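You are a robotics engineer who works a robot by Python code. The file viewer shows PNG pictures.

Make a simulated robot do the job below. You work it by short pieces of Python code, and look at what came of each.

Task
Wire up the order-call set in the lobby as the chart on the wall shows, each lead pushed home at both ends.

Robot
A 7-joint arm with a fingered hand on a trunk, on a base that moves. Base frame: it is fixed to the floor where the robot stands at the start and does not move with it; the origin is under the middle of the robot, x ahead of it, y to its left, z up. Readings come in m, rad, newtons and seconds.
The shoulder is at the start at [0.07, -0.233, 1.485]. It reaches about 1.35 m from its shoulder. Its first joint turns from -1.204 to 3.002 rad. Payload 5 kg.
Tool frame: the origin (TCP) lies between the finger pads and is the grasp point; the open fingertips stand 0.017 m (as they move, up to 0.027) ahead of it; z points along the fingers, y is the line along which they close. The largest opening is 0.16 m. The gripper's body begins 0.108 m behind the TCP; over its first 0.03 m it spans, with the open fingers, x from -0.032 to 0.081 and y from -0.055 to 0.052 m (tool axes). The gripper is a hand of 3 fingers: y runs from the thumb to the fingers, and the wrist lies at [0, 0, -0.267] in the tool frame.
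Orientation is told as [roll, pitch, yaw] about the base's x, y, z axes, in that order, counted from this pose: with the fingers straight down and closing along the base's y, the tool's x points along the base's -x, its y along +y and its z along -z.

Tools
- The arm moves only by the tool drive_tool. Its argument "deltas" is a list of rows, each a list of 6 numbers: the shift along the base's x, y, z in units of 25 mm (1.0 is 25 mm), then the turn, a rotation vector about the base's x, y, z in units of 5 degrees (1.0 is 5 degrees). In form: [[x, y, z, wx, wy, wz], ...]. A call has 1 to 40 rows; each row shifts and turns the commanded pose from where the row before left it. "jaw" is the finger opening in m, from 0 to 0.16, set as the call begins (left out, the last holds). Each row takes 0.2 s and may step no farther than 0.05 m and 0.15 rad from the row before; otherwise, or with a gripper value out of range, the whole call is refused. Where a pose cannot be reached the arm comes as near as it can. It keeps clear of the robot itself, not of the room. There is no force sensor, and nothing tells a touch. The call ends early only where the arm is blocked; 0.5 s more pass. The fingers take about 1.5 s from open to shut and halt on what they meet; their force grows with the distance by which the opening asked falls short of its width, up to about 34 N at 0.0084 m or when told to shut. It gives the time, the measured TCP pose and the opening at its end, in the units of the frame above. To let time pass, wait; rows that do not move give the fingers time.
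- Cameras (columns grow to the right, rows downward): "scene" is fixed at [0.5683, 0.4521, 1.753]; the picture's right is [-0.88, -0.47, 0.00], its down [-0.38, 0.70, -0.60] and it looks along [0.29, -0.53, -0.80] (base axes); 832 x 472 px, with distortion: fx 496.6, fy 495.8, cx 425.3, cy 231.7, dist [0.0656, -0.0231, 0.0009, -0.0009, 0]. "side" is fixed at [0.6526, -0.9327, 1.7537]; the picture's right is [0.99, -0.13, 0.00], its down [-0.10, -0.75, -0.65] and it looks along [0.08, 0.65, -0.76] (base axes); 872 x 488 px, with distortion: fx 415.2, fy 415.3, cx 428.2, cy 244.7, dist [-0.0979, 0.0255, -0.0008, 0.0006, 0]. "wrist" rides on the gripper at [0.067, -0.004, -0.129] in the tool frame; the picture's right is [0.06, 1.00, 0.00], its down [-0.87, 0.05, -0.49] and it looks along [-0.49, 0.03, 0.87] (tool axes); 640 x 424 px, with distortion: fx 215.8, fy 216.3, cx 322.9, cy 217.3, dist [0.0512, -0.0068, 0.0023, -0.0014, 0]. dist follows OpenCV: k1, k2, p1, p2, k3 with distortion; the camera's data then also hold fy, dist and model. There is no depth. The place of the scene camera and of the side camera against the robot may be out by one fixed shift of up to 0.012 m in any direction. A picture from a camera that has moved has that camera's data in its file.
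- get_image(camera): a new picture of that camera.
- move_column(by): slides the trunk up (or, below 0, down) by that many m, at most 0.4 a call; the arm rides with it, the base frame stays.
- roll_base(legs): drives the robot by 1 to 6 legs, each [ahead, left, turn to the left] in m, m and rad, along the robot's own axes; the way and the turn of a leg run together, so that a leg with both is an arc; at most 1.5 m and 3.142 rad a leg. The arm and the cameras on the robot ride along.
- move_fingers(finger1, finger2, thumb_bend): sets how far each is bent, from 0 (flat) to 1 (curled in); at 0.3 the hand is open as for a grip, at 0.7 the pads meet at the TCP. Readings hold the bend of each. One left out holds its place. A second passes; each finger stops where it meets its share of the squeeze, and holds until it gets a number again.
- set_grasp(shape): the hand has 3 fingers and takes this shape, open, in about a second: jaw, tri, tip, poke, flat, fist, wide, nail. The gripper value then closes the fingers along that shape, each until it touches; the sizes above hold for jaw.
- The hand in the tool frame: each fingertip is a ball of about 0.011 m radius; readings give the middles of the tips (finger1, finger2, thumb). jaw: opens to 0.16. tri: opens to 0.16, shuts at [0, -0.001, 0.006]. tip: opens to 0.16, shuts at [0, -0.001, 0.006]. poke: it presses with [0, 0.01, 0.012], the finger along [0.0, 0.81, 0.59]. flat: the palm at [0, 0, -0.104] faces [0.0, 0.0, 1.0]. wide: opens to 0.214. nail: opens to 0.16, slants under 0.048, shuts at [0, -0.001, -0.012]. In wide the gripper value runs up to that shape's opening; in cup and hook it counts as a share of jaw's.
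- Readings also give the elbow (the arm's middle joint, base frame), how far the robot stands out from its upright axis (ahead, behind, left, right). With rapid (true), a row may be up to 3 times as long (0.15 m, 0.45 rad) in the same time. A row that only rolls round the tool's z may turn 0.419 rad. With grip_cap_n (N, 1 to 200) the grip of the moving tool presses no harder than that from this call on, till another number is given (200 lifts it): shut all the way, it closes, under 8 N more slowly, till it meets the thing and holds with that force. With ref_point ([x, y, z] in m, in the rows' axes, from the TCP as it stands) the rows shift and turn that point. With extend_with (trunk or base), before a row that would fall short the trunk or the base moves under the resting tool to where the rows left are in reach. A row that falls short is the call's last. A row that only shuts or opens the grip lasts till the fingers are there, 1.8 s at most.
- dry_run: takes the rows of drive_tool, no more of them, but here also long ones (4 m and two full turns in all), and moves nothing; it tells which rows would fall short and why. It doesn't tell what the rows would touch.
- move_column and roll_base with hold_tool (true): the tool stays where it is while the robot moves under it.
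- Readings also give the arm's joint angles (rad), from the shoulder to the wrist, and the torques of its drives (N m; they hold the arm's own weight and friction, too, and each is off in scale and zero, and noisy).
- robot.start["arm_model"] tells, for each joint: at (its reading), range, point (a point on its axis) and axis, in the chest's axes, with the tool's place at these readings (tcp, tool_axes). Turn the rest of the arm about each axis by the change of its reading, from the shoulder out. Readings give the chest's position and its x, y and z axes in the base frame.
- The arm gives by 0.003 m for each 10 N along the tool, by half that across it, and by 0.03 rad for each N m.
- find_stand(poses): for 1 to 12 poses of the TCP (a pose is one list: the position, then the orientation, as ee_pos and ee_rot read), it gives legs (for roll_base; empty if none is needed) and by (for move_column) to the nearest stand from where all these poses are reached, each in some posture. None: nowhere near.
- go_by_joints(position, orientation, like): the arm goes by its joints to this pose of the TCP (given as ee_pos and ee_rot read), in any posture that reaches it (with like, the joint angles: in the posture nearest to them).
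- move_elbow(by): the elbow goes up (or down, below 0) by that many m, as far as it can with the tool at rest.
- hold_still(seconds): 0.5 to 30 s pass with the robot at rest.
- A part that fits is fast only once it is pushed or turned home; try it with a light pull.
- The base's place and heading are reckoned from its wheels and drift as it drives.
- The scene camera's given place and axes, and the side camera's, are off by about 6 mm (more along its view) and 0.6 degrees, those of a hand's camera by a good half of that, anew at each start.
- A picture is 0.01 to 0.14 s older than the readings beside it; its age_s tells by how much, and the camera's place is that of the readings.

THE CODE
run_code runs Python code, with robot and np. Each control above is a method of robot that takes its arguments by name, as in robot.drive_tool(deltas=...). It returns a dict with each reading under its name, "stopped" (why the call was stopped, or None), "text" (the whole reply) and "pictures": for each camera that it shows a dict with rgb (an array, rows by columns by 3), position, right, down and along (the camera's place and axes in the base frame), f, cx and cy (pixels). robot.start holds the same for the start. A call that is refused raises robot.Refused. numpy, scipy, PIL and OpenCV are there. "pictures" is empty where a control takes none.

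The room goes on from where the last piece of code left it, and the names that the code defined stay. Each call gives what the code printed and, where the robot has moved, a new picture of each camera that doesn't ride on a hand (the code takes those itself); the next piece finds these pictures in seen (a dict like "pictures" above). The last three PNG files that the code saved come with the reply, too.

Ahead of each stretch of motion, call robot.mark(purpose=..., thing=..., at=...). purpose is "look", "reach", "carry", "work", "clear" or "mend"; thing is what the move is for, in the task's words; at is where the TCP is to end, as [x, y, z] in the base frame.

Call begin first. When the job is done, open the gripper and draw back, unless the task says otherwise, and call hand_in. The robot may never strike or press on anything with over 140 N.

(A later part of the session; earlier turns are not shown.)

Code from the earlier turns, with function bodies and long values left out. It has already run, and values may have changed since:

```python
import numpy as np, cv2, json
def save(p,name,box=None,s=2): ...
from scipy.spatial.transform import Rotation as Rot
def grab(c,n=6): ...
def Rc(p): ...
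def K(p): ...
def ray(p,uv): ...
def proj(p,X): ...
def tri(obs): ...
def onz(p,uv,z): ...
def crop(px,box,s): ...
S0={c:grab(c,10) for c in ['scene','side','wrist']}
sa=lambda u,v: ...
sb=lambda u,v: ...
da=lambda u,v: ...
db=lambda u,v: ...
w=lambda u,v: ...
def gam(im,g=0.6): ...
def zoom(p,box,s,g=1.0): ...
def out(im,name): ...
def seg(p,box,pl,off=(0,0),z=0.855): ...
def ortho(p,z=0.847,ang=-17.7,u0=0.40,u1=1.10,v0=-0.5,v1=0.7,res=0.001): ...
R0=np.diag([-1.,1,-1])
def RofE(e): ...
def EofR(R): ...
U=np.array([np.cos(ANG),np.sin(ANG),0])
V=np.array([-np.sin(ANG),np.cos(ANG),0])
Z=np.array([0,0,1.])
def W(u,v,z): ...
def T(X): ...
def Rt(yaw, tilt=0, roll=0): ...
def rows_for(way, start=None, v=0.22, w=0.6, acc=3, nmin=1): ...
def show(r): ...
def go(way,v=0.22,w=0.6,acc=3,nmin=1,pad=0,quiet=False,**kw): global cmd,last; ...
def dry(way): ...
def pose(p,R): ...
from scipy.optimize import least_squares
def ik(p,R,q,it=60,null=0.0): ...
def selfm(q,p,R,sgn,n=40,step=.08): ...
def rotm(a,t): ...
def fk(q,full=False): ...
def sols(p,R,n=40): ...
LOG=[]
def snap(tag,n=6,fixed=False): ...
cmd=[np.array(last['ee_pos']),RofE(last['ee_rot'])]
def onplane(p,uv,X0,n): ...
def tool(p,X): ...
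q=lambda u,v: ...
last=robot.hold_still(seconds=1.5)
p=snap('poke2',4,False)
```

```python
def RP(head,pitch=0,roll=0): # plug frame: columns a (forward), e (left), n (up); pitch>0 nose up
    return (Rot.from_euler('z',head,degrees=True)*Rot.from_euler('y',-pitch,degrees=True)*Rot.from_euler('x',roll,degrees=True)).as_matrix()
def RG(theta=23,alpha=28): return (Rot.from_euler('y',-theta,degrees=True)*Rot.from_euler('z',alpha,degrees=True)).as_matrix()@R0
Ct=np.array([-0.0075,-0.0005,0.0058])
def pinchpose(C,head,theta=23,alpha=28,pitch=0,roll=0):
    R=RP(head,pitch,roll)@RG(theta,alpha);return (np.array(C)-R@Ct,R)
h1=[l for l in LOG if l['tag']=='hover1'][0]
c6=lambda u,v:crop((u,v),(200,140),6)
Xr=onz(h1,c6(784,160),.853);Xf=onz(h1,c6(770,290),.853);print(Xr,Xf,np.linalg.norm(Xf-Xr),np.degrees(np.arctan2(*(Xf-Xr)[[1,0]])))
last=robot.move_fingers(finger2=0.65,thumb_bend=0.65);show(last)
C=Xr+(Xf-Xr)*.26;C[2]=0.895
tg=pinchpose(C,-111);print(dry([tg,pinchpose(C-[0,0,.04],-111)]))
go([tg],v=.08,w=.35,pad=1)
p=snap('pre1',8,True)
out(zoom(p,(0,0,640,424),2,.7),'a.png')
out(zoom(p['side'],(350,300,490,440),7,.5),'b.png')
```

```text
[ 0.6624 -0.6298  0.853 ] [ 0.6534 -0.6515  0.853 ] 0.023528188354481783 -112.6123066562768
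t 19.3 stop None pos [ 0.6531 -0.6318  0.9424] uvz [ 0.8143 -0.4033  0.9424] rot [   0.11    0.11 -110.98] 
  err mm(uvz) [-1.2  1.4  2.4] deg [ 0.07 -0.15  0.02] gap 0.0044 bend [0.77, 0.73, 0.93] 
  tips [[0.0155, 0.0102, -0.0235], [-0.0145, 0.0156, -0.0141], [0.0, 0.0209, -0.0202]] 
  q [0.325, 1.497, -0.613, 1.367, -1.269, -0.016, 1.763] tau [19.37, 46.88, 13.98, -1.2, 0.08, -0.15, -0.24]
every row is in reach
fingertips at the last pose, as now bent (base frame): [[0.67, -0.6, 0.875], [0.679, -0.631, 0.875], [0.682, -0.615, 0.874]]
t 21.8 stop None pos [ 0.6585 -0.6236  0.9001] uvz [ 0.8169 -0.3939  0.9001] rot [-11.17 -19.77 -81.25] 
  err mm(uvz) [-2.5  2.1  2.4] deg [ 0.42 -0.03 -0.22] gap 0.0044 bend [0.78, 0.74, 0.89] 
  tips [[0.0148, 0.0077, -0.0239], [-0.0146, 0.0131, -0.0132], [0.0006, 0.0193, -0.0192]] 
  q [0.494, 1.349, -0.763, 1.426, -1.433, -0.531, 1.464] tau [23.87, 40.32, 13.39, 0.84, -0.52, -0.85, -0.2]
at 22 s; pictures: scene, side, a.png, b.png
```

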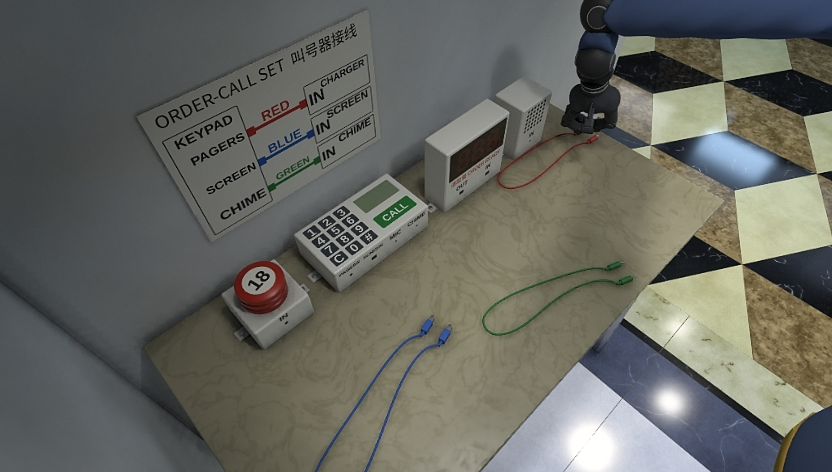

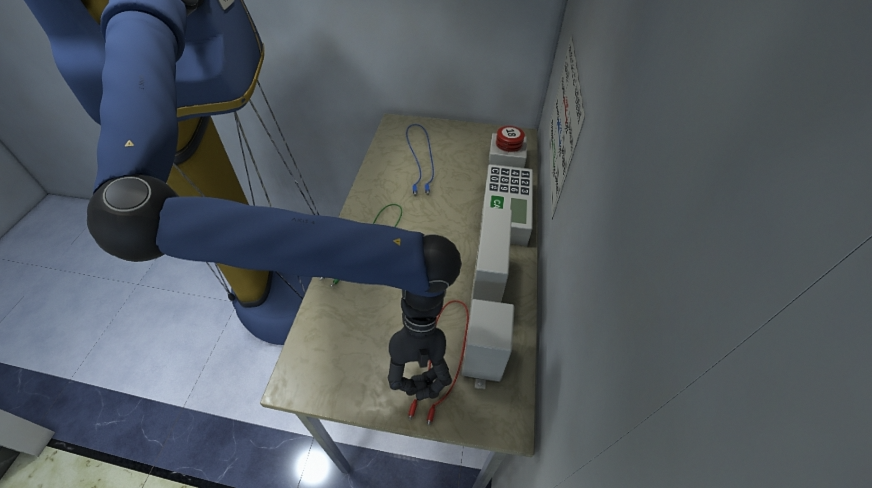

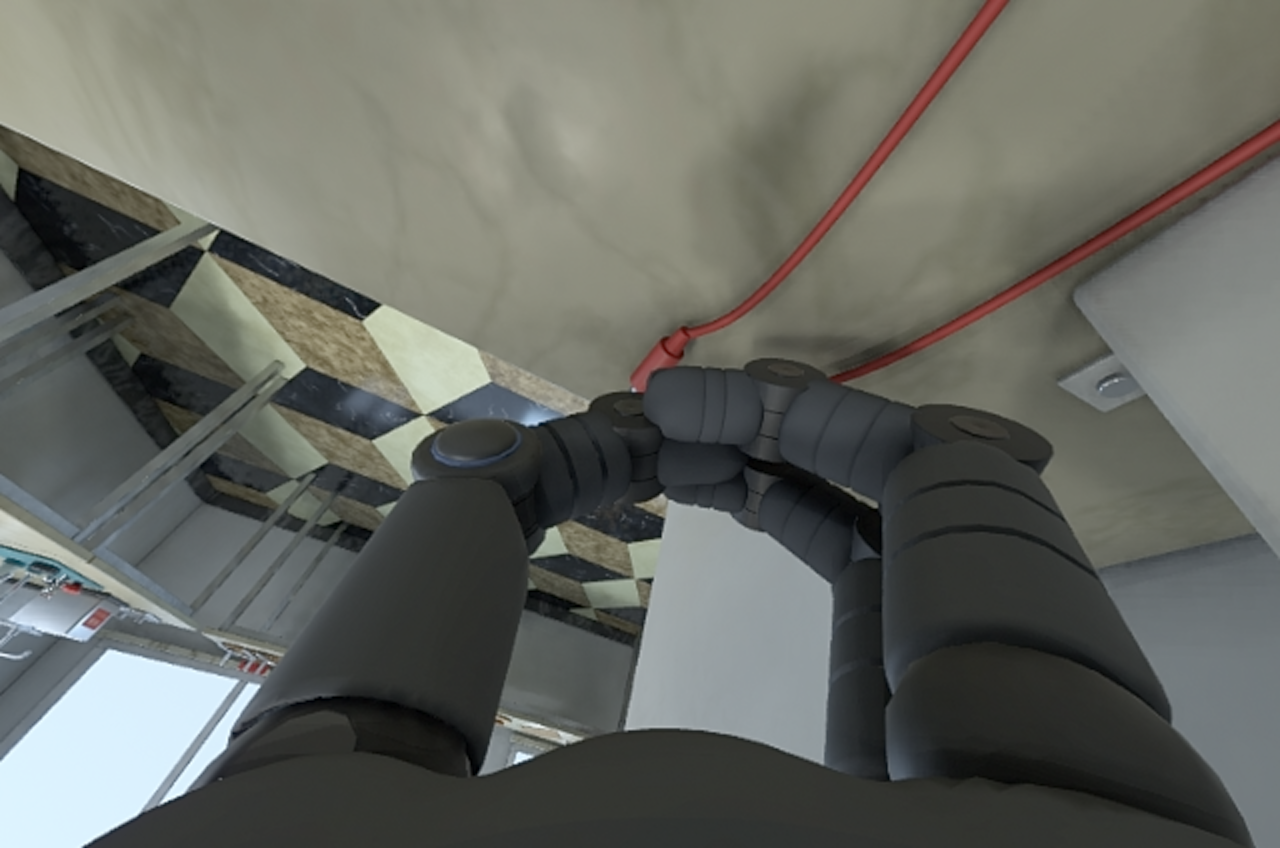

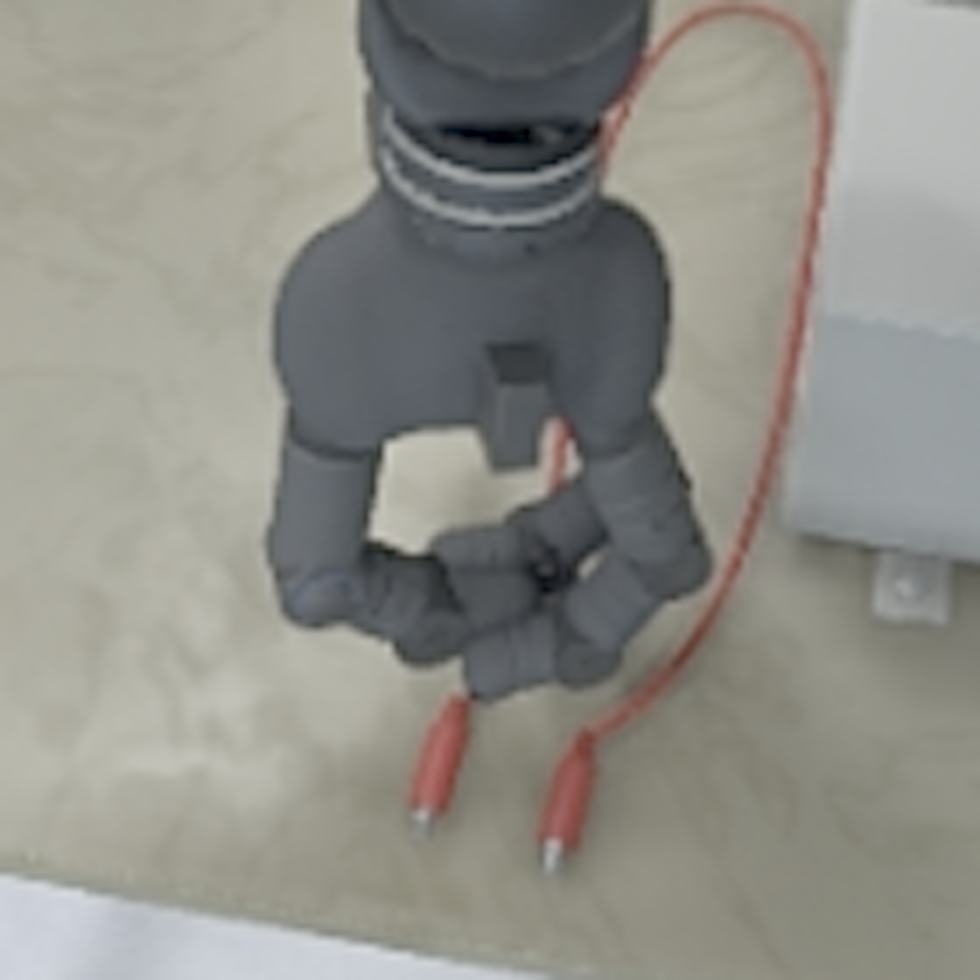

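```python
robot.mark(purpose='mend',thing='fingers, before the red plug',at=[float(x) for x in last['ee_pos']])
last=robot.move_fingers(finger1=0.6,finger2=0.6,thumb_bend=0.6);show(last)
last=robot.hold_still(seconds=0.5);show(last)
p=snap('free',4,False)
out(zoom(p,(0,0,640,424),2,.7),'a.png')
```

```text
t 23.1 stop None pos [ 0.6586 -0.6235  0.9   ] uvz [ 0.817  -0.3937  0.9   ] rot [-11.17 -19.77 -81.36] 
  err mm(uvz) [-2.5  2.2  2.3] deg [ 0.42 -0.03 -0.34] gap 0.0038 bend [0.8, 0.75, 0.77] 
  tips [[0.0156, -0.003, -0.0181], [-0.0156, 0.0045, -0.0074], [-0.0006, 0.0081, -0.014]] 
  q [0.496, 1.349, -0.763, 1.426, -1.433, -0.531, 1.464] tau [23.24, 40.86, 13.57, 1.11, -0.51, -0.79, -0.25]
t 23.6 stop None pos [ 0.6586 -0.6235  0.9   ] uvz [ 0.817  -0.3937  0.9   ] rot [-11.17 -19.77 -81.36] 
  err mm(uvz) [-2.5  2.2  2.3] deg [ 0.42 -0.03 -0.34] gap 0.0036 bend [0.8, 0.75, 0.77] 
  tips [[0.0156, -0.003, -0.0181], [-0.0156, 0.0045, -0.0074], [-0.0009, 0.0068, -0.0154]] 
  q [0.496, 1.349, -0.763, 1.426, -1.433, -0.531, 1.464] tau [23.59, 40.76, 13.65, 1.16, -0.48, -0.78, -0.28]
at 24 s; pictures: scene, side, a.png
```

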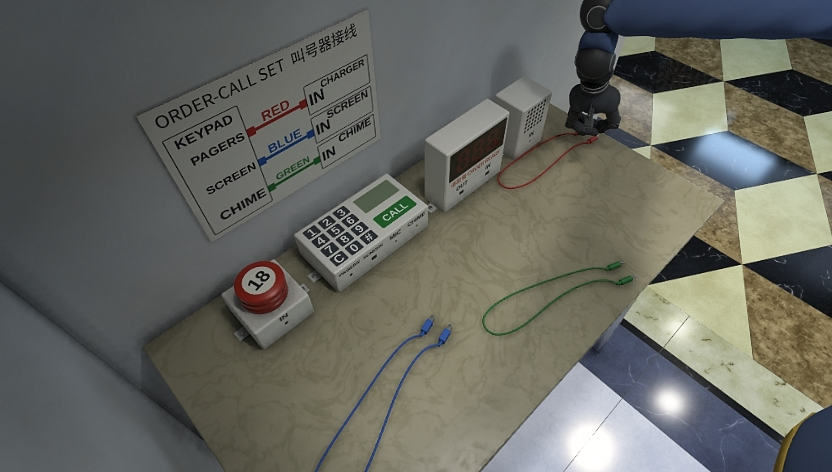

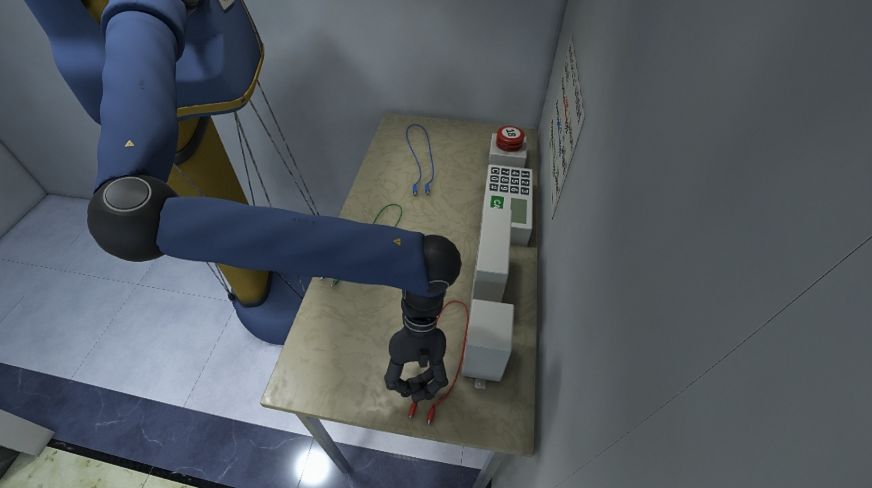

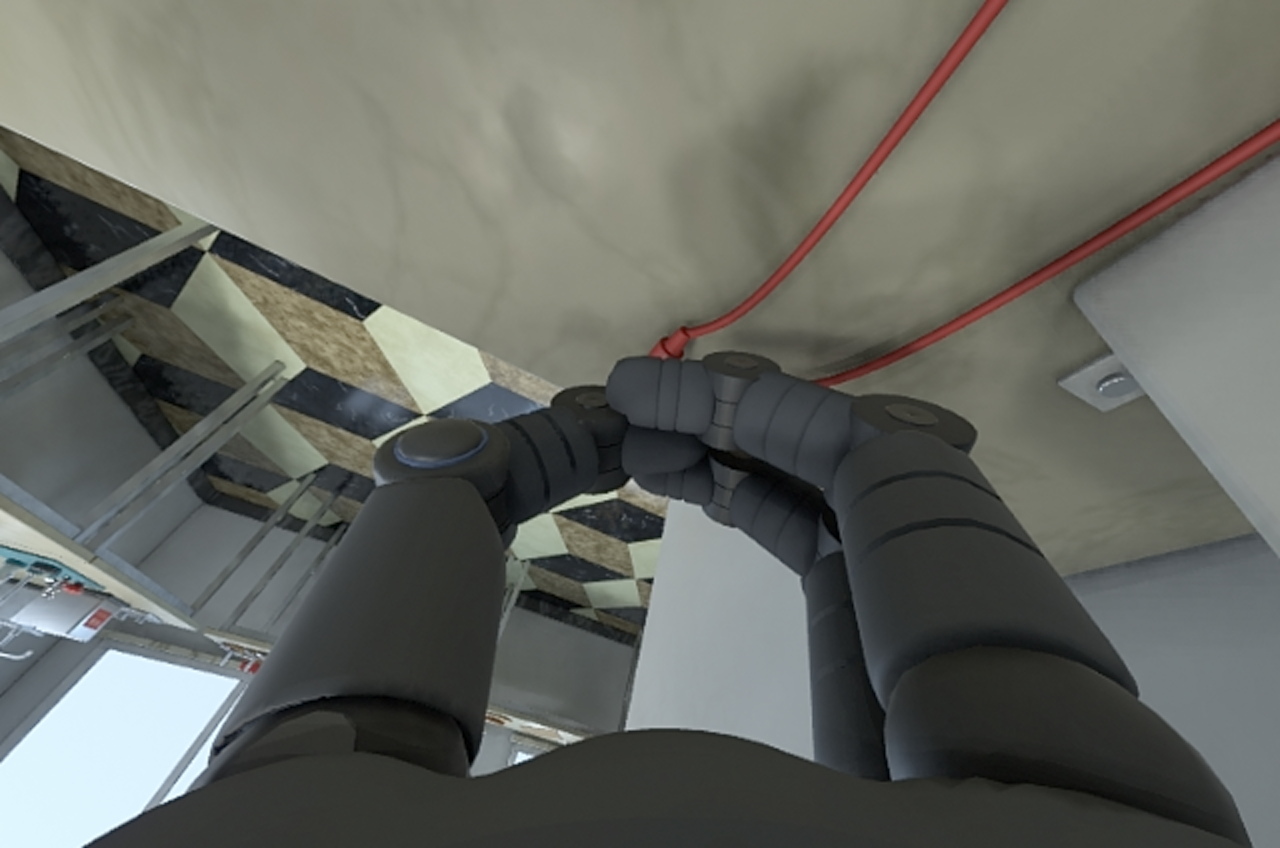

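```python
go([(cmd[0]+W(-0.025,-0.01,0.03),cmd[1])],v=.1)
R=RofE(last['ee_rot']);print([T(np.array(last['ee_pos'])+R@t) for t in ([.015,.091,.006],[.015,.09,-.02],[0,-.092,.005])])
last=robot.set_grasp(shape='nail');show(last)
```

```text
t 24.9 stop None pos [ 0.631  -0.6253  0.9302] uvz [ 0.7912 -0.4039  0.9302] rot [-11.06 -19.77 -81.36] 
  err mm(uvz) [-3.2  2.1  2.5] deg [ 0.44 -0.13 -0.3 ] gap 0.0036 bend [0.8, 0.75, 0.77] 
  tips [[0.0156, -0.003, -0.0181], [-0.0156, 0.0045, -0.0074], [-0.0009, 0.0068, -0.0154]] 
  q [0.457, 1.429, -0.756, 1.515, -1.429, -0.48, 1.506] tau [21.51, 41.5, 13.91, 0.11, -0.57, -0.69, -0.26]
[array([ 0.8675, -0.3592,  0.9032]), array([ 0.8672, -0.3496,  0.9274]), array([ 0.7076, -0.4405,  0.9422])]
t 25.8 stop None pos [ 0.631  -0.6253  0.9302] uvz [ 0.7912 -0.4039  0.9302] rot [-11.06 -19.77 -81.36] 
  err mm(uvz) [-3.2  2.1  2.5] deg [ 0.44 -0.13 -0.3 ] gap 0.159 bend [0.33, 0.32, 0.31] 
  tips [[0.0152, 0.0835, 0.0092], [-0.015, 0.0865, 0.0081], [-0.0001, -0.0859, 0.0063]] 
  q [0.459, 1.429, -0.756, 1.515, -1.429, -0.48, 1.506] tau [21.23, 42.21, 13.87, 0.47, -0.63, -0.78, -0.23]
at 26 s; pictures: scene, side
```

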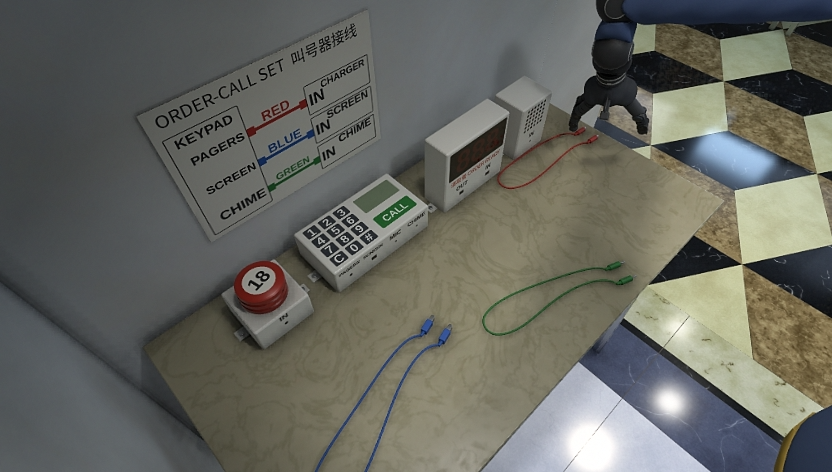

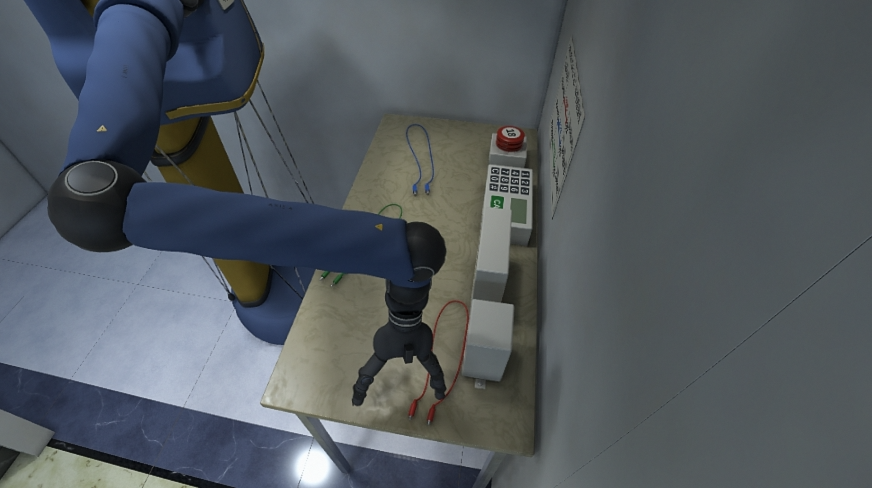

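```python
p=snap('open2',8,True)
# nominal camera in tool frame
def camtool(p): return p['R'].T@(np.array(p['position'])-p['ee']), p['R'].T@Rc(p)
for l in LOG: 
    t,Rr=camtool(l);print(l['tag'],t,Rot.from_matrix(Rr).as_rotvec())
wr0=dict(S0['wrist']);wr0['ee']=np.array(robot.start['ee_pos']);wr0['R']=RofE(robot.start['ee_rot'])
out(zoom(p,(0,0,640,424),2,.7),'a.png')
```

```text
afterbase [ 0.0661 -0.003  -0.1272] [-0.4137 -0.3845  1.4743]
hover1 [ 0.0671 -0.0041 -0.1275] [-0.4136 -0.3841  1.4741]
hover1b [ 0.067  -0.004  -0.1275] [-0.4126 -0.3839  1.4741]
hover1c [ 0.067  -0.004  -0.1275] [-0.4126 -0.3839  1.4741]
poke [ 0.067  -0.004  -0.1275] [-0.4129 -0.3838  1.4741]
poke2 [ 0.067  -0.004  -0.1275] [-0.4126 -0.3838  1.4741]
pre1 [ 0.0675 -0.0033 -0.1273] [-0.4125 -0.3877  1.4718]
free [ 0.0675 -0.0034 -0.1273] [-0.4131 -0.3873  1.4712]
open2 [ 0.0669 -0.0024 -0.1277] [-0.4117 -0.3864  1.4717]
at 26 s; pictures: a.png
```

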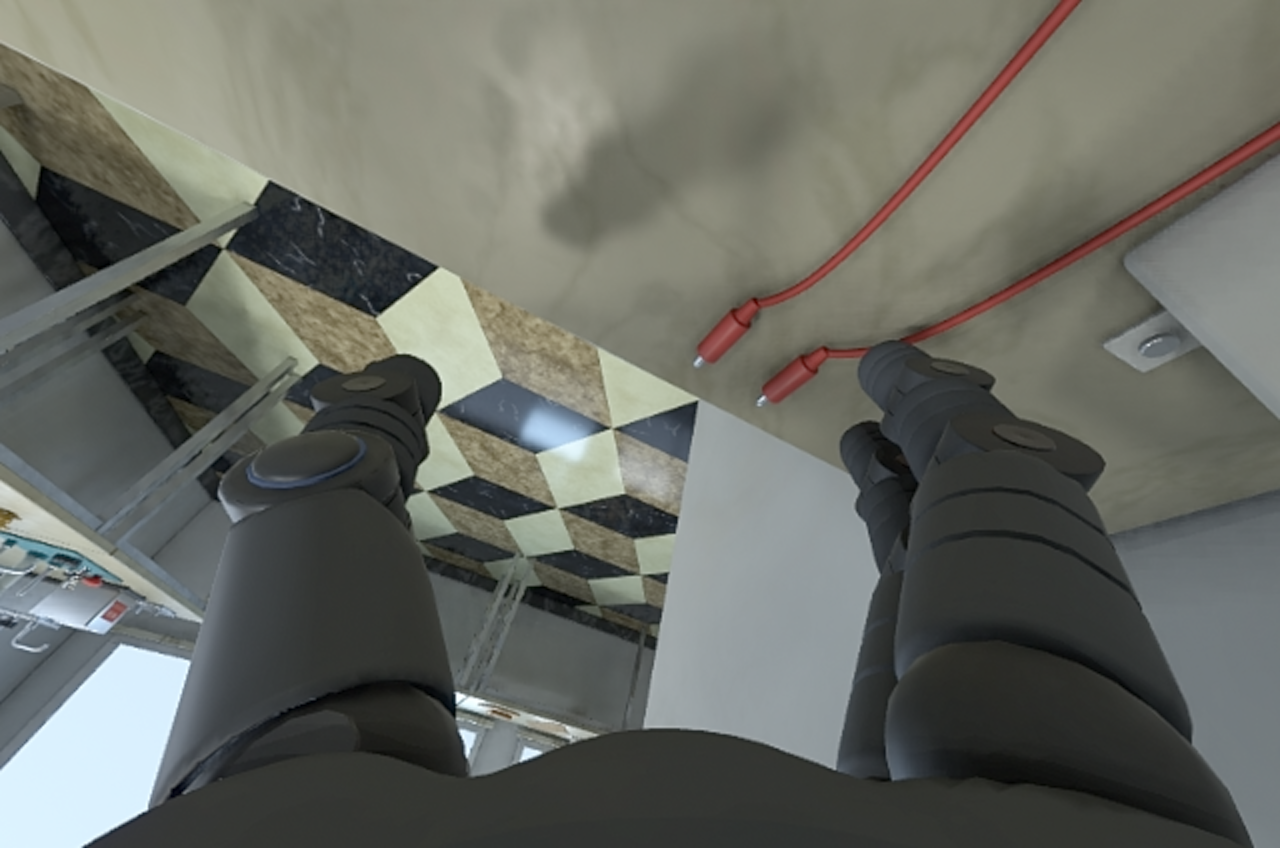

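```python
def projv(p,X):
    Xc=(X-p['position'])@Rc(p)
    zc=np.where(Xc[...,2]>1e-3,Xc[...,2],1e-3)
    x=Xc[...,0]/zc;y=Xc[...,1]/zc;k1,k2,p1,p2,_=p['dist'];r2=x*x+y*y;s=1+k1*r2+k2*r2*r2
    mx=p['f']*(x*s+2*p1*x*y+p2*(r2+2*x*x))+p['cx'];my=p['fy']*(y*s+p1*(r2+2*y*y)+2*p2*x*y)+p['cy']
    bad=(Xc[...,2]<0.01)|(r2>4)
    return np.where(bad,-99,mx),np.where(bad,-99,my)
def withpose(p,pos,R):
    q=dict(p);q['position']=np.array(pos);q['right'],q['down'],q['along']=R.T;return q
def tablemask(p):
    im=cv2.GaussianBlur(p['f32'],(0,0),0.8);r,g,b=im[...,0],im[...,1],im[...,2]
    m=((r+g)/2-b>0.075*(r+g)/2)&(np.abs(r-g)<0.12*g)&(g>45)
    return cv2.erode(m.astype(np.uint8),np.ones((3,3),np.uint8))
GU=np.arange(1.07,0.475,-0.001);GV=np.arange(0.7,-0.455,-0.001)
def orthoB(p,z,s1=1.2,s2=5):
    uu,vv=np.meshgrid(GU,GV,indexing='ij');X=uu[...,None]*U+vv[...,None]*V+z*Z
    mx,my=projv(p,X);mx=mx.astype(np.float32);my=my.astype(np.float32)
    g=cv2.remap(np.log(p['f32'].mean(2)+3),mx,my,cv2.INTER_LINEAR)
    m=cv2.remap(tablemask(p),mx,my,cv2.INTER_NEAREST).astype(np.float32)
    gx=np.hypot(np.gradient(mx,axis=0),np.gradient(my,axis=0));gy=np.hypot(np.gradient(mx,axis=1),np.gradient(my,axis=1))
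    m*=(np.minimum(gx,gy)>0.2)
    bl=lambda a,s:cv2.GaussianBlur(a*m,(0,0),s)/(cv2.GaussianBlur(m,(0,0),s)+1e-6)
    return np.clip((bl(g,s1)-bl(g,s2))*m,-.04,.04),m
def match(A,B,h=24,sr=14,step=20,thr=.55):
    a,ma=A;b,mb=B;res=[]
    for i in range(h+sr,a.shape[0]-h-sr,step):
        for j in range(h+sr,a.shape[1]-h-sr,step):
            if ma[i-h:i+h+1,j-h:j+h+1].mean()<.8 or mb[i-h:i+h+1,j-h:j+h+1].mean()<.8: continue
            c=cv2.matchTemplate(b[i-h-sr:i+h+sr+1,j-h-sr:j+h+sr+1],a[i-h:i+h+1,j-h:j+h+1],cv2.TM_CCOEFF_NORMED)
            y,x=np.unravel_index(c.argmax(),c.shape)
            if c[y,x]<thr or min(y,x)==0 or max(y,x)==2*sr: continue
            gx=(c[y,x+1]-c[y,x-1])/2;gy=(c[y+1,x]-c[y-1,x])/2
            H=np.array([[c[y+1,x]-2*c[y,x]+c[y-1,x],(c[y+1,x+1]+c[y-1,x-1]-c[y+1,x-1]-c[y-1,x+1])/4],[0,c[y,x+1]-2*c[y,x]+c[y,x-1]]]);H[1,0]=H[0,1]
            ev=np.linalg.eigvalsh(-H)
            if ev[0]<0.008: continue
            d=-np.linalg.solve(H,[gy,gx])
            if np.abs(d).max()>1: continue
            res.append((i,j,i+y-sr+d[0],j+x-sr+d[1],c[y,x]))
    return np.array(res).reshape(-1,5)
def gX(i,j,z): return (GU[0]-0.001*np.asarray(i))[:,None]*U+(GV[0]-0.001*np.asarray(j))[:,None]*V+z*Z
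L={l['tag']:l for l in LOG}
VW={'scene':L['afterbase']['scene'],'side':L['afterbase']['side'],'afterbase':L['afterbase'],'hover1':L['hover1'],'pre1':L['pre1'],'open2':L['open2']}
VW['scene']=withpose(VW['scene'],VW['scene']['position']+[-.004,-.008,0],Rc(VW['scene']))
VW['side']=withpose(VW['side'],VW['side']['position']+[-.004,-.012,0],Rc(VW['side']))
OB={k:orthoB(v,.847) for k,v in VW.items()}
ks=list(VW)
for i,a in enumerate(ks):
    for b in ks[i+1:]:
        m=match(OB[a],OB[b]);
        if len(m):print(a,b,len(m),np.median(m[:,2:4]-m[:,:2],0),np.median(m[:,4]))
vis=lambda k:np.clip(128+OB[k][0]*3000,0,255).astype(np.uint8)[:,700:]
out(np.vstack([np.hstack([vis(k) for k in ks[:3]]),np.hstack([vis(k) for k in ks[3:]])]),'a.png')
```

```text
scene side 464 [-3.4138 -2.3573] 0.9145349264144897
scene afterbase 218 [-4.1066  9.5016] 0.8934419453144073
scene hover1 55 [-12.7538   6.5311] 0.9039018154144287
scene pre1 10 [-11.9968   6.0797] 0.7342356443405151
scene open2 3 [-11.9628   5.5948] 0.6508233547210693
side afterbase 144 [1.2883 6.1299] 0.8718323111534119
side hover1 51 [-5.2482  1.1621] 0.8326454758644104
side pre1 9 [-3.6062  0.7968] 0.7152299284934998
side open2 9 [-2.9926  1.0165] 0.6899363398551941
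afterbase hover1 65 [-6.8104 -3.4143] 0.7871555685997009
afterbase pre1 11 [-5.1994 -3.2643] 0.6523188352584839
afterbase open2 8 [-6.1071 -3.2054] 0.6034385561943054
hover1 pre1 15 [1.5817 0.1648] 0.6933505535125732
hover1 open2 20 [1.3464 0.5435] 0.7123441398143768
pre1 open2 12 [-0.3576  0.1761] 0.6966184079647064
at 26 s; pictures: a.png
```

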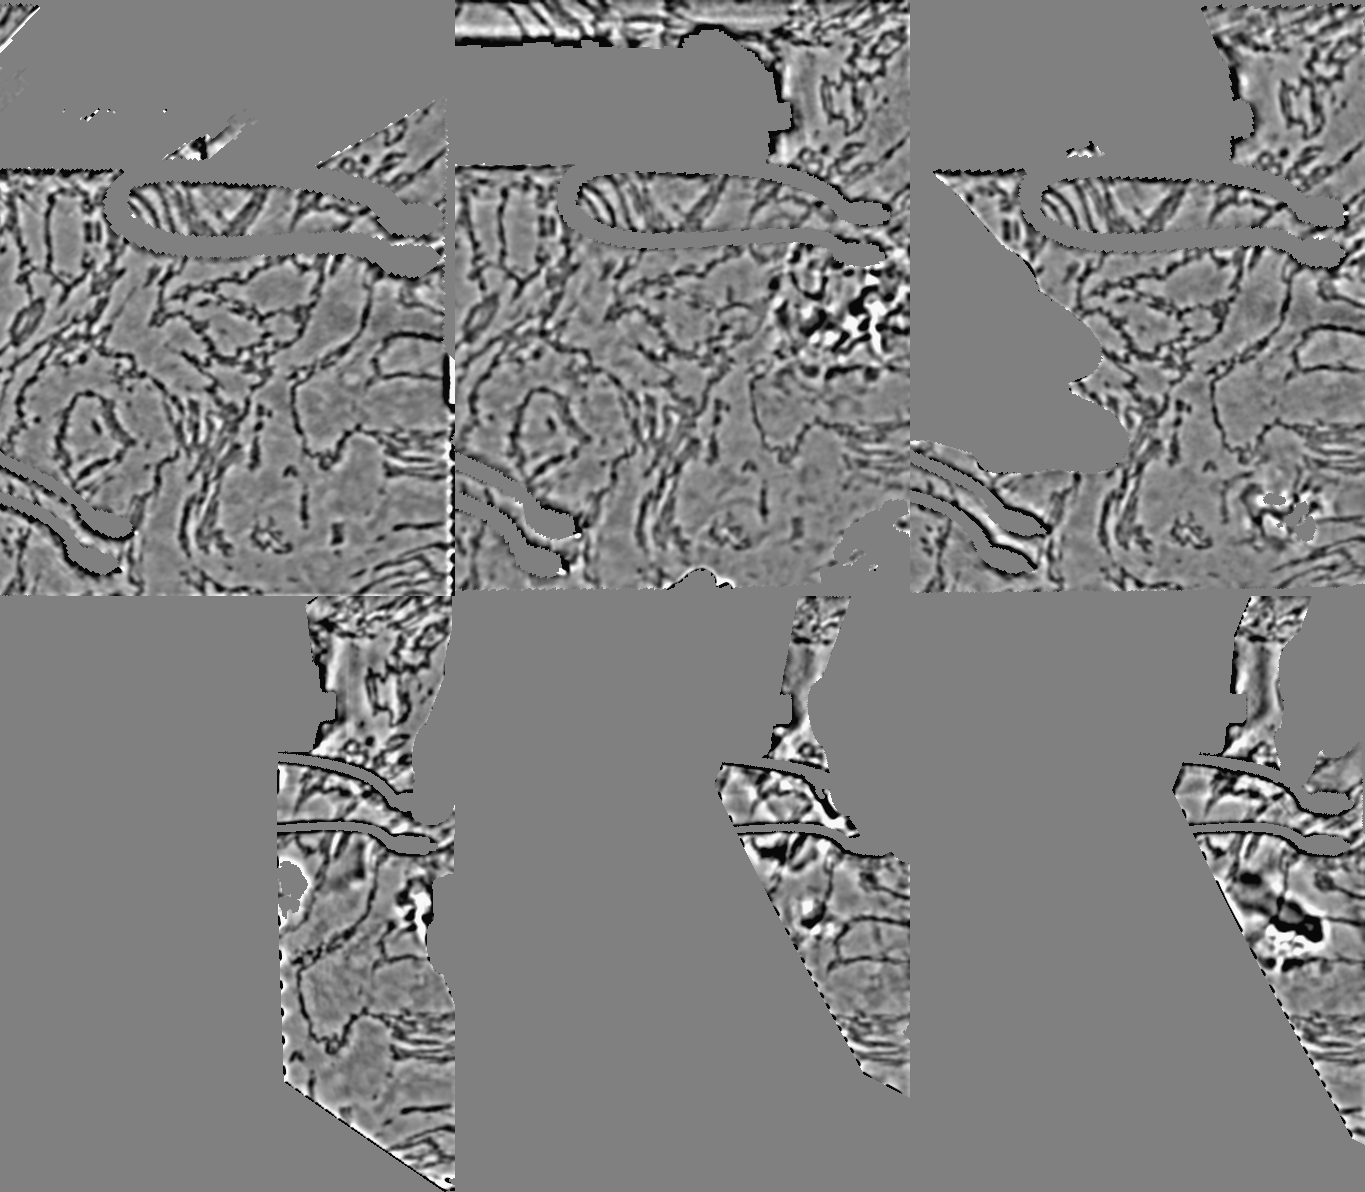

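```python
from scipy.ndimage import map_coordinates
def samp(im,pts):
    pts=np.asarray(pts)
    if im.ndim==2: return map_coordinates(im,[pts[...,1],pts[...,0]],order=3,mode='nearest')
    return np.stack([samp(im[...,k],pts) for k in range(3)],-1)
def radial_edges(p,c,r,angs,dr=4):
    g=np.log(p['f32'].mean(2)+10);o=[]
    for a in np.radians(angs):
        d=np.array([np.cos(a),np.sin(a)]);rr=np.arange(r-dr,r+dr,.1)
        s=samp(p['f32'].mean(2),c+rr[:,None]*d);gr=np.gradient(s);i=gr.argmax()
        if gr[i]*10>6 and 0<i<len(rr)-1:o.append(c+rr[i]*d)
    return np.array(o)
E=[]
h1=L['hover1'];ab=L['afterbase']
E.append((h1,0,radial_edges(h1,np.array(c6(993,325)),17,np.arange(105,255,8))))
E.append((h1,1,radial_edges(h1,np.array(c6(950,578)),14.5,np.arange(95,200,8))))
E.append((h1,2,radial_edges(h1,np.array(c6(510,445)),18,np.arange(-20,75,8))))
E.append((ab,0,radial_edges(ab,np.array(w(918,375)),15.5,np.arange(140,300,8))))
E.append((ab,1,radial_edges(ab,np.array(w(886,451)),13,np.arange(140,270,8))))
E.append((ab,2,radial_edges(ab,np.array(w(378,390)),17.5,np.arange(-110,30,8))))
ims=[]
for pp in (h1,ab):
    im=zoom(pp,(150,160,480,270),4,.6)
    for e in E:
        if e[0] is pp:
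            for x in e[2]: cv2.circle(im,tuple(int(round(a)) for a in (x-[150,160]+.5)*4-.5),2,(255,0,0),-1)
    ims.append(im)
out(np.vstack(ims),'a.png')
def rays(p,uv):
    x=cv2.undistortPointsIter(np.array(uv,float).reshape(-1,1,2),K(p),np.array(p['dist'],float),None,None,(3,50,1e-9))[:,0]
    d=np.c_[x,np.ones(len(x))];return d/np.linalg.norm(d,axis=1)[:,None]
for pp,k,e in E:
    d=rays(pp,e);n=np.linalg.lstsq(d,np.ones(len(d)),rcond=None)[0];ca=1/np.linalg.norm(n);n*=ca
    t,Rr=camtool(pp);tip=pp['tips'][k];dist=np.linalg.norm(tip-t)
    print(k,len(e),'radius',round(1000*dist*np.sqrt(1-ca*ca),2),'offset tool mm',(1000*(t+Rr@n*dist-tip)).round(1),'res px',(216*np.std(np.arccos(d@n))).round(2))
```

```text
0 19 radius 10.21 offset tool mm [ 3.8 -0.3  1.7] res px 0.17
1 14 radius 10.42 offset tool mm [3.1 0.6 2. ] res px 0.16
2 12 radius 11.74 offset tool mm [3.4 0.8 2. ] res px 0.14
0 20 radius 10.11 offset tool mm [2.9 0.4 0.8] res px 0.12
1 17 radius 10.59 offset tool mm [3.6 1.2 1.3] res px 0.15
2 18 radius 11.4 offset tool mm [2.1 3.1 3. ] res px 0.08
at 26 s; pictures: a.png
```

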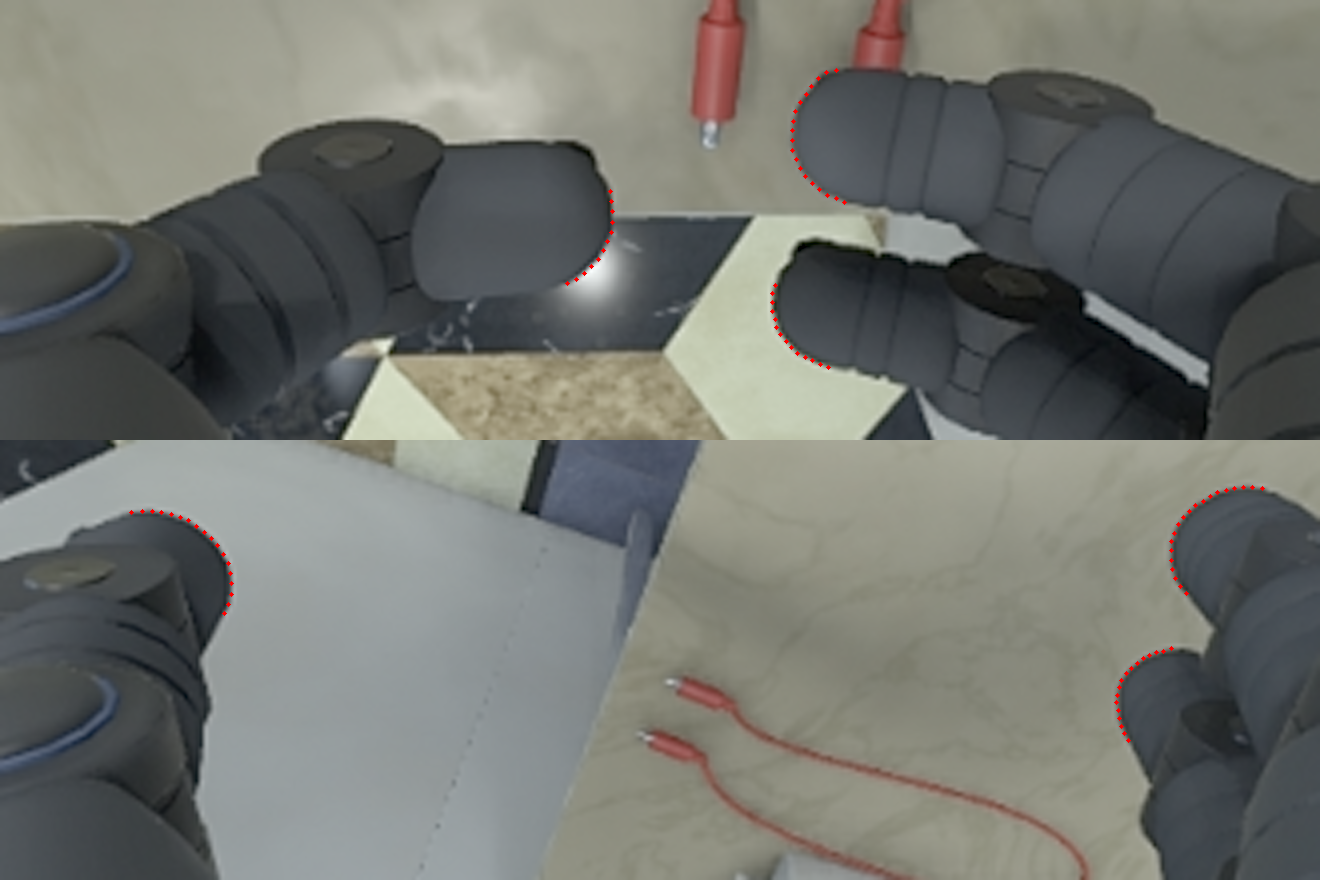

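```python
t_nom=np.array([0.067,-0.0035,-0.128]);R_nom=Rot.from_rotvec([-0.4130,-0.3850,1.4735]).as_matrix()
def corr(VWc,z,pairs=None,sr=14,thr=.6):
    OB={k:orthoB(v,z) for k,v in VWc.items()};C=[];ks=list(VWc)
    for i,a in enumerate(ks):
        for b in ks[i+1:]:
            if pairs and not pairs(a,b): continue
            both=a in('scene','side') and b in('scene','side')
            m=match(OB[a],OB[b],sr=sr,step=30 if both else 16,thr=thr)
            if len(m)<3: continue
            ua=np.array(projv(VWc[a],gX(m[:,0],m[:,1],z))).T;ub=np.array(projv(VWc[b],gX(m[:,2],m[:,3],z))).T
            C.append((a,b,rays(VWc[a],ua),rays(VWc[b],ub)))
    return C
rv=lambda x:Rot.from_rotvec(x).as_matrix()
RAW={'scene':L['afterbase']['scene'],'side':L['afterbase']['side']}
for k in ['afterbase','hover1','pre1','open2']: RAW[k]=L[k]
ED=[(pp['tips'][k]*[0,1,1]+[[.015,0,0],[-.015,0,0],[0,0,0]][k],k,rays(pp,e)) for pp,k,e in E]
def poses(x,ks,src):
    tc=t_nom+x[0:3];Rcam=R_nom@rv(x[3:6]);o={}
    for i,k in enumerate(ks):
        d=x[9+6*i:15+6*i];p=RAW[k]
        if k in('scene','side'): o[k]=(p['position']+d[:3],rv(d[3:])@Rc(p))
        else:
            if src=='ee': e,R=p['ee'],p['R']
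            elif src=='cmd': e,R=p['cmd']
            else: R=Rc(p)@R_nom.T;e=p['position']-R@t_nom
            R=rv(d[3:])@R;e=e+d[:3];o[k]=(e+R@tc,R@Rcam)
    return o,tc,Rcam
def BA(C,ks,src,x0=None,sp=.0008,sr_=.002,extra=None):
    n=9+6*len(ks)
    def f(x):
        o,tc,Rcam=poses(x,ks,src);z=.847+x[6];r=[]
        for a,b,da_,db_ in C:
            X=[]
            for k,d in((a,da_),(b,db_)):
                dd=d@o[k][1].T;X.append(o[k][0]+dd*((z-o[k][0][2])/dd[:,2])[:,None])
            r.append(((X[0]-X[1])[:,:2]/.0007).ravel())
        for tip,k,d in ED:
            c=(tip-tc)@Rcam;dist=np.linalg.norm(c);rad=(.0106+x[7]) if k<2 else (.0118+x[8])
            r.append((np.arccos(d@c/dist)*dist-rad)/.0008)
        r+=[x[0:3]/.003,x[3:6]/.005,x[7:9]/.0004]
        for i,k in enumerate(ks):
            d=x[9+6*i:15+6*i]
            r+=[d[:3]/.015,d[3:]/.012] if k in('scene','side') else [d[:3]/sp,d[3:]/sr_]
        if extra: r.append(extra(o,x))
        return np.concatenate(r)
    s=least_squares(f,np.zeros(n) if x0 is None else x0,loss='soft_l1',x_scale=.001)
    cov=np.linalg.inv(s.jac.T@s.jac);return s,np.sqrt(np.diag(cov))
ks=list(RAW);C=corr(VW,.847)
s,sg=BA(C,ks,'ee')
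for it in range(2):
    o,tc,Rcam=poses(s.x,ks,'ee');VWc={k:withpose(RAW[k],*o[k]) for k in ks};C=corr(VWc,.847+s.x[6],sr=4)
    s,sg=BA(C,ks,'ee',s.x)
for src in ['ee','cam','cmd']:
    s,sg=BA(C,ks,src,s.x)
    print(src,'cost',round(s.cost,1),len(s.fun),'he',(s.x[:6]*1000).round(1),'sg',(sg[:7]*1000).round(1),'z',.847+s.x[6],'rad',s.x[7:9]*1000)
    for i,k in enumerate(ks): print('  ',k,(s.x[9+6*i:15+6*i]*1000).round(1))
```

```text
ee cost 284.6 3070 he [-2.4 -1.  -1.4 -5.4 -2.   4.6] sg [0.3 0.5 0.4 1.5 1.8 1.8 0.9] z 0.850189681868918 rad [0.0007 0.2738]
   scene [ -6.4 -13.1  -2.1  -6.4  -3.2   8.3]
   side [-3.3 -6.6 -0.7 -8.7 -1.3 -1.2]
   afterbase [ 1.2  0.5 -0.   1.6 -0.4 -0.4]
   hover1 [-0.3  0.4  0.3  0.8 -0.6 -0.9]
   pre1 [-0.6 -0.4  0.2 -0.2 -1.1  0.8]
   open2 [ 0.1 -0.4 -0.5 -0.8 -0.6  0.5]
cam cost 284.5 3070 he [-2.3 -0.9 -1.5 -5.5 -2.7  5.3] sg [0.3 0.4 0.4 1.5 1.8 1.9 1. ] z 0.8500840985322943 rad [-0.0368  0.3009]
   scene [ -5.  -14.5  -3.7  -6.5  -3.2   7.3]
   side [-3.4 -5.8 -2.4 -8.7 -1.3 -2.2]
   afterbase [ 1.   0.4 -0.2  0.9 -0.2  0.2]
   hover1 [ 0.2  0.2  0.2  0.9  0.1 -0.7]
   pre1 [-0.3 -0.4  0.5  0.  -2.9  0.5]
   open2 [-0.6 -0.1 -0.6 -1.1 -2.5 -0. ]
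cmd cost 295.6 3070 he [-2.6 -1.1 -1.9 -2.7 -1.9  5.7] sg [0.4 0.5 0.4 2.  2.2 1.8 1. ] z 0.8513002959345177 rad [0.0065 0.2039]
   scene [ -4.3 -31.3 -16.1  -6.5  -3.2   9.4]
   side [ -1.1  -1.8 -14.7  -8.7  -1.2  -0.1]
   afterbase [ 0.4 -6.1 -6.8  3.1 -3.1 -0.3]
   hover1 [ 0.3  0.6  0.2 -0.2 -1.9  1.4]
   pre1 [-0.7 -0.   1.1  0.7 -0.5 -0.6]
   open2 [-0.1  0.4  0.1 -0.  -1.5 -2.4]
at 26 s; pictures: none, as the robot has not moved
```

```python
from scipy.special import ndtr
s,sg=BA(C,ks,'ee',s.x);XB=s.x.copy()
o,TCAM,RCAM=poses(XB,ks,'ee');ZT=.847+XB[6]
CV={k:withpose(RAW[k],*o[k]) for k in ks}
def cal(p): return withpose(p,p['ee']+p['R']@TCAM,p['R']@RCAM)
def pj(p,X): return np.stack(projv(p,np.asarray(X,float)),-1)
th=np.linspace(0,2*np.pi,32,endpoint=False)
def ring(s_,r): return np.c_[np.full(32,s_),r*np.cos(th),r*np.sin(th)]
def rect(s_,w_,h_,dz=0): return np.array([[s_,a*w_/2,b*h_/2+dz] for a,b in((1,1),(1,-1),(-1,-1),(-1,1))])
def parts(m):
    if 'wb' in m:
        return [(rect(0,m['wb'],m['hb']),rect(-m['Lb'],m['wb'],m['hb'])),(ring(-m['Lb'],m['r1']),ring(-m['Lb']-m['Lr'],m['r2'])),(rect(0,m['wp'],m['hp'],m.get('dz',0)),rect(m['Lp'],m['wp'],m['hp'],m.get('dz',0)))]
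    return [(ring(0,m['rb']),ring(-m['Lb'],m['rb'])),(ring(-m['Lb'],m['r1']),ring(-m['Lb']-m['Lr'],m['r2'])),(ring(0,m['rp']),ring(m['Lp'],m['rp']))]
from scipy.spatial import ConvexHull
def sdf(uv,pix):
    eq=ConvexHull(uv).equations;return (pix@eq[:,:2].T+eq[:,2]).max(1)
def colness(p,col):
    im=p['f32'];r,g,b=im[...,0],im[...,1],im[...,2]
    return {'red':(r-g)/(r+g+10),'green':(g-r)/(r+g+10),'blue':(b-r)/(r+b+10)}[col]
def plugpix(p,col,m,X,R,margin=3.5,occ=None):
    pr=[pj(p,np.vstack(q)@R.T+X) for q in parts(m)]
    al=np.vstack(pr);x0,y0=np.floor(al.min(0)-6).astype(int);x1,y1=np.ceil(al.max(0)+6).astype(int)
    H,Wd=p['f32'].shape[:2]
    xx,yy=np.meshgrid(np.arange(max(x0,0),min(x1,Wd)),np.arange(max(y0,0),min(y1,H)));pix=np.c_[xx.ravel(),yy.ravel()]
    sd_=np.minimum(sdf(pr[0],pix),sdf(pr[1],pix));k=np.abs(sd_)<margin
    end=pj(p,X-R[:,0]*(m['Lb']+m['Lr']));k&=np.linalg.norm(pix-end,axis=1)>0.005*p['f']/np.linalg.norm(X-p['position'])+1
    k&=sdf(pr[2],pix)>1.0
    if occ is not None: k&=~occ[pix[:,1],pix[:,0]]
    c=colness(p,col)[pix[:,1],pix[:,0]]
    ok=np.ones(len(pix),bool) if occ is None else ~occ[pix[:,1],pix[:,0]]
    hi=np.percentile(c[(sd_<0)&ok],70);lo=np.median(c[(sd_>2)&ok])
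    return pix[k],np.clip((c[k]-lo)/(hi-lo),0,1)
def plugres(p,m,X,R,pix,c,sig=.7):
    pr=[pj(p,np.vstack(q)@R.T+X) for q in parts(m)[:2]]
    return ndtr(-np.minimum(sdf(pr[0],pix),sdf(pr[1],pix))/sig)-c
def overlay(p,items,box=None,s=8,g=.75,half=45,pts=()):
    if box is None:
        c=pj(p,items[0][1]-items[0][2][:,0]*.008);box=(max(0,int(c[0])-half),max(0,int(c[1])-half),max(0,int(c[0])-half)+2*half,max(0,int(c[1])-half)+2*half)
    im=zoom(p,box,s,g);f=lambda uv:np.round(((uv-box[:2]+.5)*s-.5)*16).astype(np.int32)
    for m,X,R in items:
        for q in parts(m):
            uv=pj(p,np.vstack(q)@R.T+X);cv2.polylines(im,[f(uv[ConvexHull(uv).vertices])],True,(255,255,0),1,cv2.LINE_AA,4)
    for X in pts: cv2.circle(im,tuple(int(a) for a in f(pj(p,X))),40,(0,255,255),1,cv2.LINE_AA,4)
    return im
RED=dict(Lb=.025,rb=.006,Lr=.01,r1=.0036,r2=.0026,Lp=.0095,rp=.00275)
def fitplug(views,col,m,X,head,free=(),zfree=False,occ=None,pitch=0,roll=0,anglefree=False):
    m=dict(m);x=np.r_[X,head,pitch,roll,[m[k] for k in free]]
    def un(x):
        mm=dict(m);mm.update(zip(free,x[6:]));return mm,x[:3],RP(x[3],x[4],x[5])
    for it in range(3):
        D=[plugpix(p,col,*un(x),occ=None if occ is None else occ[i]) for i,p in enumerate(views)]
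        def f(x):
            mm,X_,R=un(x);h=mm['hb']/2 if 'hb' in mm else mm['rb']
            return np.r_[np.concatenate([plugres(p,mm,X_,R,*d) for p,d in zip(views,D)])/.15,(X_[2]-ZT-h)/(.003 if zfree else .0003),(x[4]-pitch)/(10 if anglefree else .2),(x[5]-roll)/(10 if anglefree else .2)]
        r=least_squares(f,x,x_scale=np.r_[.001,.001,.001,1,1,1,[.001]*len(free)],loss='soft_l1');x=r.x
    return un(x)+(x[3:6],np.sqrt(np.mean(r.fun**2)))
Xf=onz(CV['hover1'],c6(770,290),ZT+.006)
vs=[CV['hover1'],CV['open2']]
m,Xp,Rp,hd,e=fitplug(vs,'red',RED,Xf,-112,free=('Lb','rb','r1','r2'),zfree=True)
print(m,Xp,hd,e,ZT)
out(np.hstack([overlay(v,[(m,Xp,Rp)],half=30,s=10) for v in vs]),'a.png')
```

```text
{'Lb': np.float64(0.025184748965686343), 'rb': np.float64(0.006076294911261876), 'Lr': 0.01, 'r1': np.float64(0.0047695502209328606), 'r2': np.float64(0.0023961576538331715), 'Lp': 0.0095, 'rp': 0.00275} [ 0.6505 -0.655   0.8542] [-112.8106   -0.0084    0.0025] 0.282736035007247 0.8501896820990297
at 26 s; pictures: a.png
```

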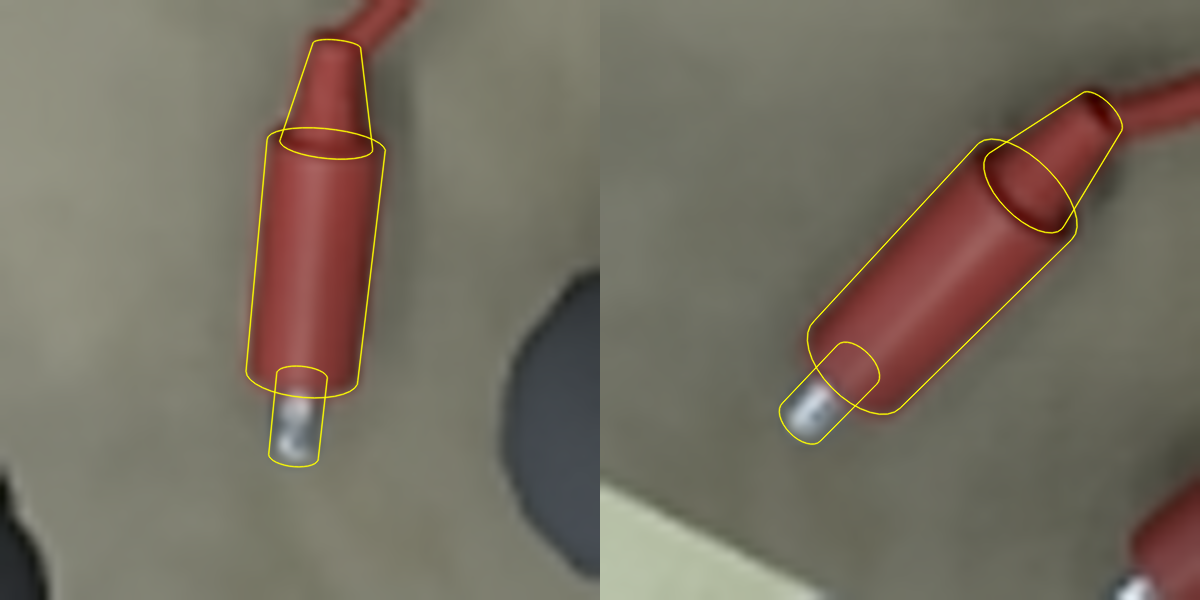

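```python
RED.update(Lb=.0248,rb=.0059,r1=.004,r2=.0027)
ZT=0.849
def sync():
    # offset between what I command and what is read
    return np.array(last['ee_pos'])-cmd[0], RofE(last['ee_rot'])@cmd[1].T
OFF=np.array([-0.0017,0.0025,0.0024])
def tgt(C,head,**k):
    p_,R_=pinchpose(C,head,**k);return (p_-OFF,R_)
robot.mark(purpose='reach',thing='red lead, first plug',at=[0.657,-0.632,0.868])
Cp=Xp-Rp[:,0]*.019;Cp[2]=ZT+.0113
go([tgt(Cp+[0,0,.022],-112.8,theta=20,alpha=28.5)],v=.04,nmin=7,jaw=0.022)
last=robot.move_fingers(finger2=0.65,thumb_bend=0.65);show(last)
p=snap('pre2',6,False)
out(zoom(p,(160,100,480,320),4,.6),'a.png')
```

```text
t 28.2 stop None pos [ 0.6589 -0.6281  0.8854] uvz [ 0.8187 -0.398   0.8854] rot [ -9.97 -17.53 -82.68] 
  err mm(uvz) [-1.9  2.5  2.4] deg [-0.05  0.11  0.07] gap 0.0272 bend [0.7, 0.7, 0.52] 
  tips [[0.0148, 0.022, -0.0125], [-0.0153, 0.0224, -0.0116], [-0.0006, -0.0283, -0.0139]] 
  q [0.475, 1.347, -0.754, 1.389, -1.389, -0.485, 1.431] tau [22.7, 41.76, 13.16, 1.03, -0.47, -0.84, -0.25]
t 29.5 stop None pos [ 0.6589 -0.628   0.8854] uvz [ 0.8186 -0.3979  0.8854] rot [ -9.85 -17.65 -82.62] 
  err mm(uvz) [-2.   2.6  2.4] deg [-0.15 -0.02  0.16] gap 0.0232 bend [0.71, 0.68, 0.66] 
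  tips [[0.0149, 0.0202, -0.013], [-0.0154, 0.0169, 0.0026], [0.0006, -0.0125, -0.003]] 
  q [0.475, 1.347, -0.754, 1.389, -1.389, -0.485, 1.431] tau [23.29, 41.6, 13.55, 1.0, -0.33, -0.7, -0.23]
at 30 s; pictures: scene, side, a.png
```

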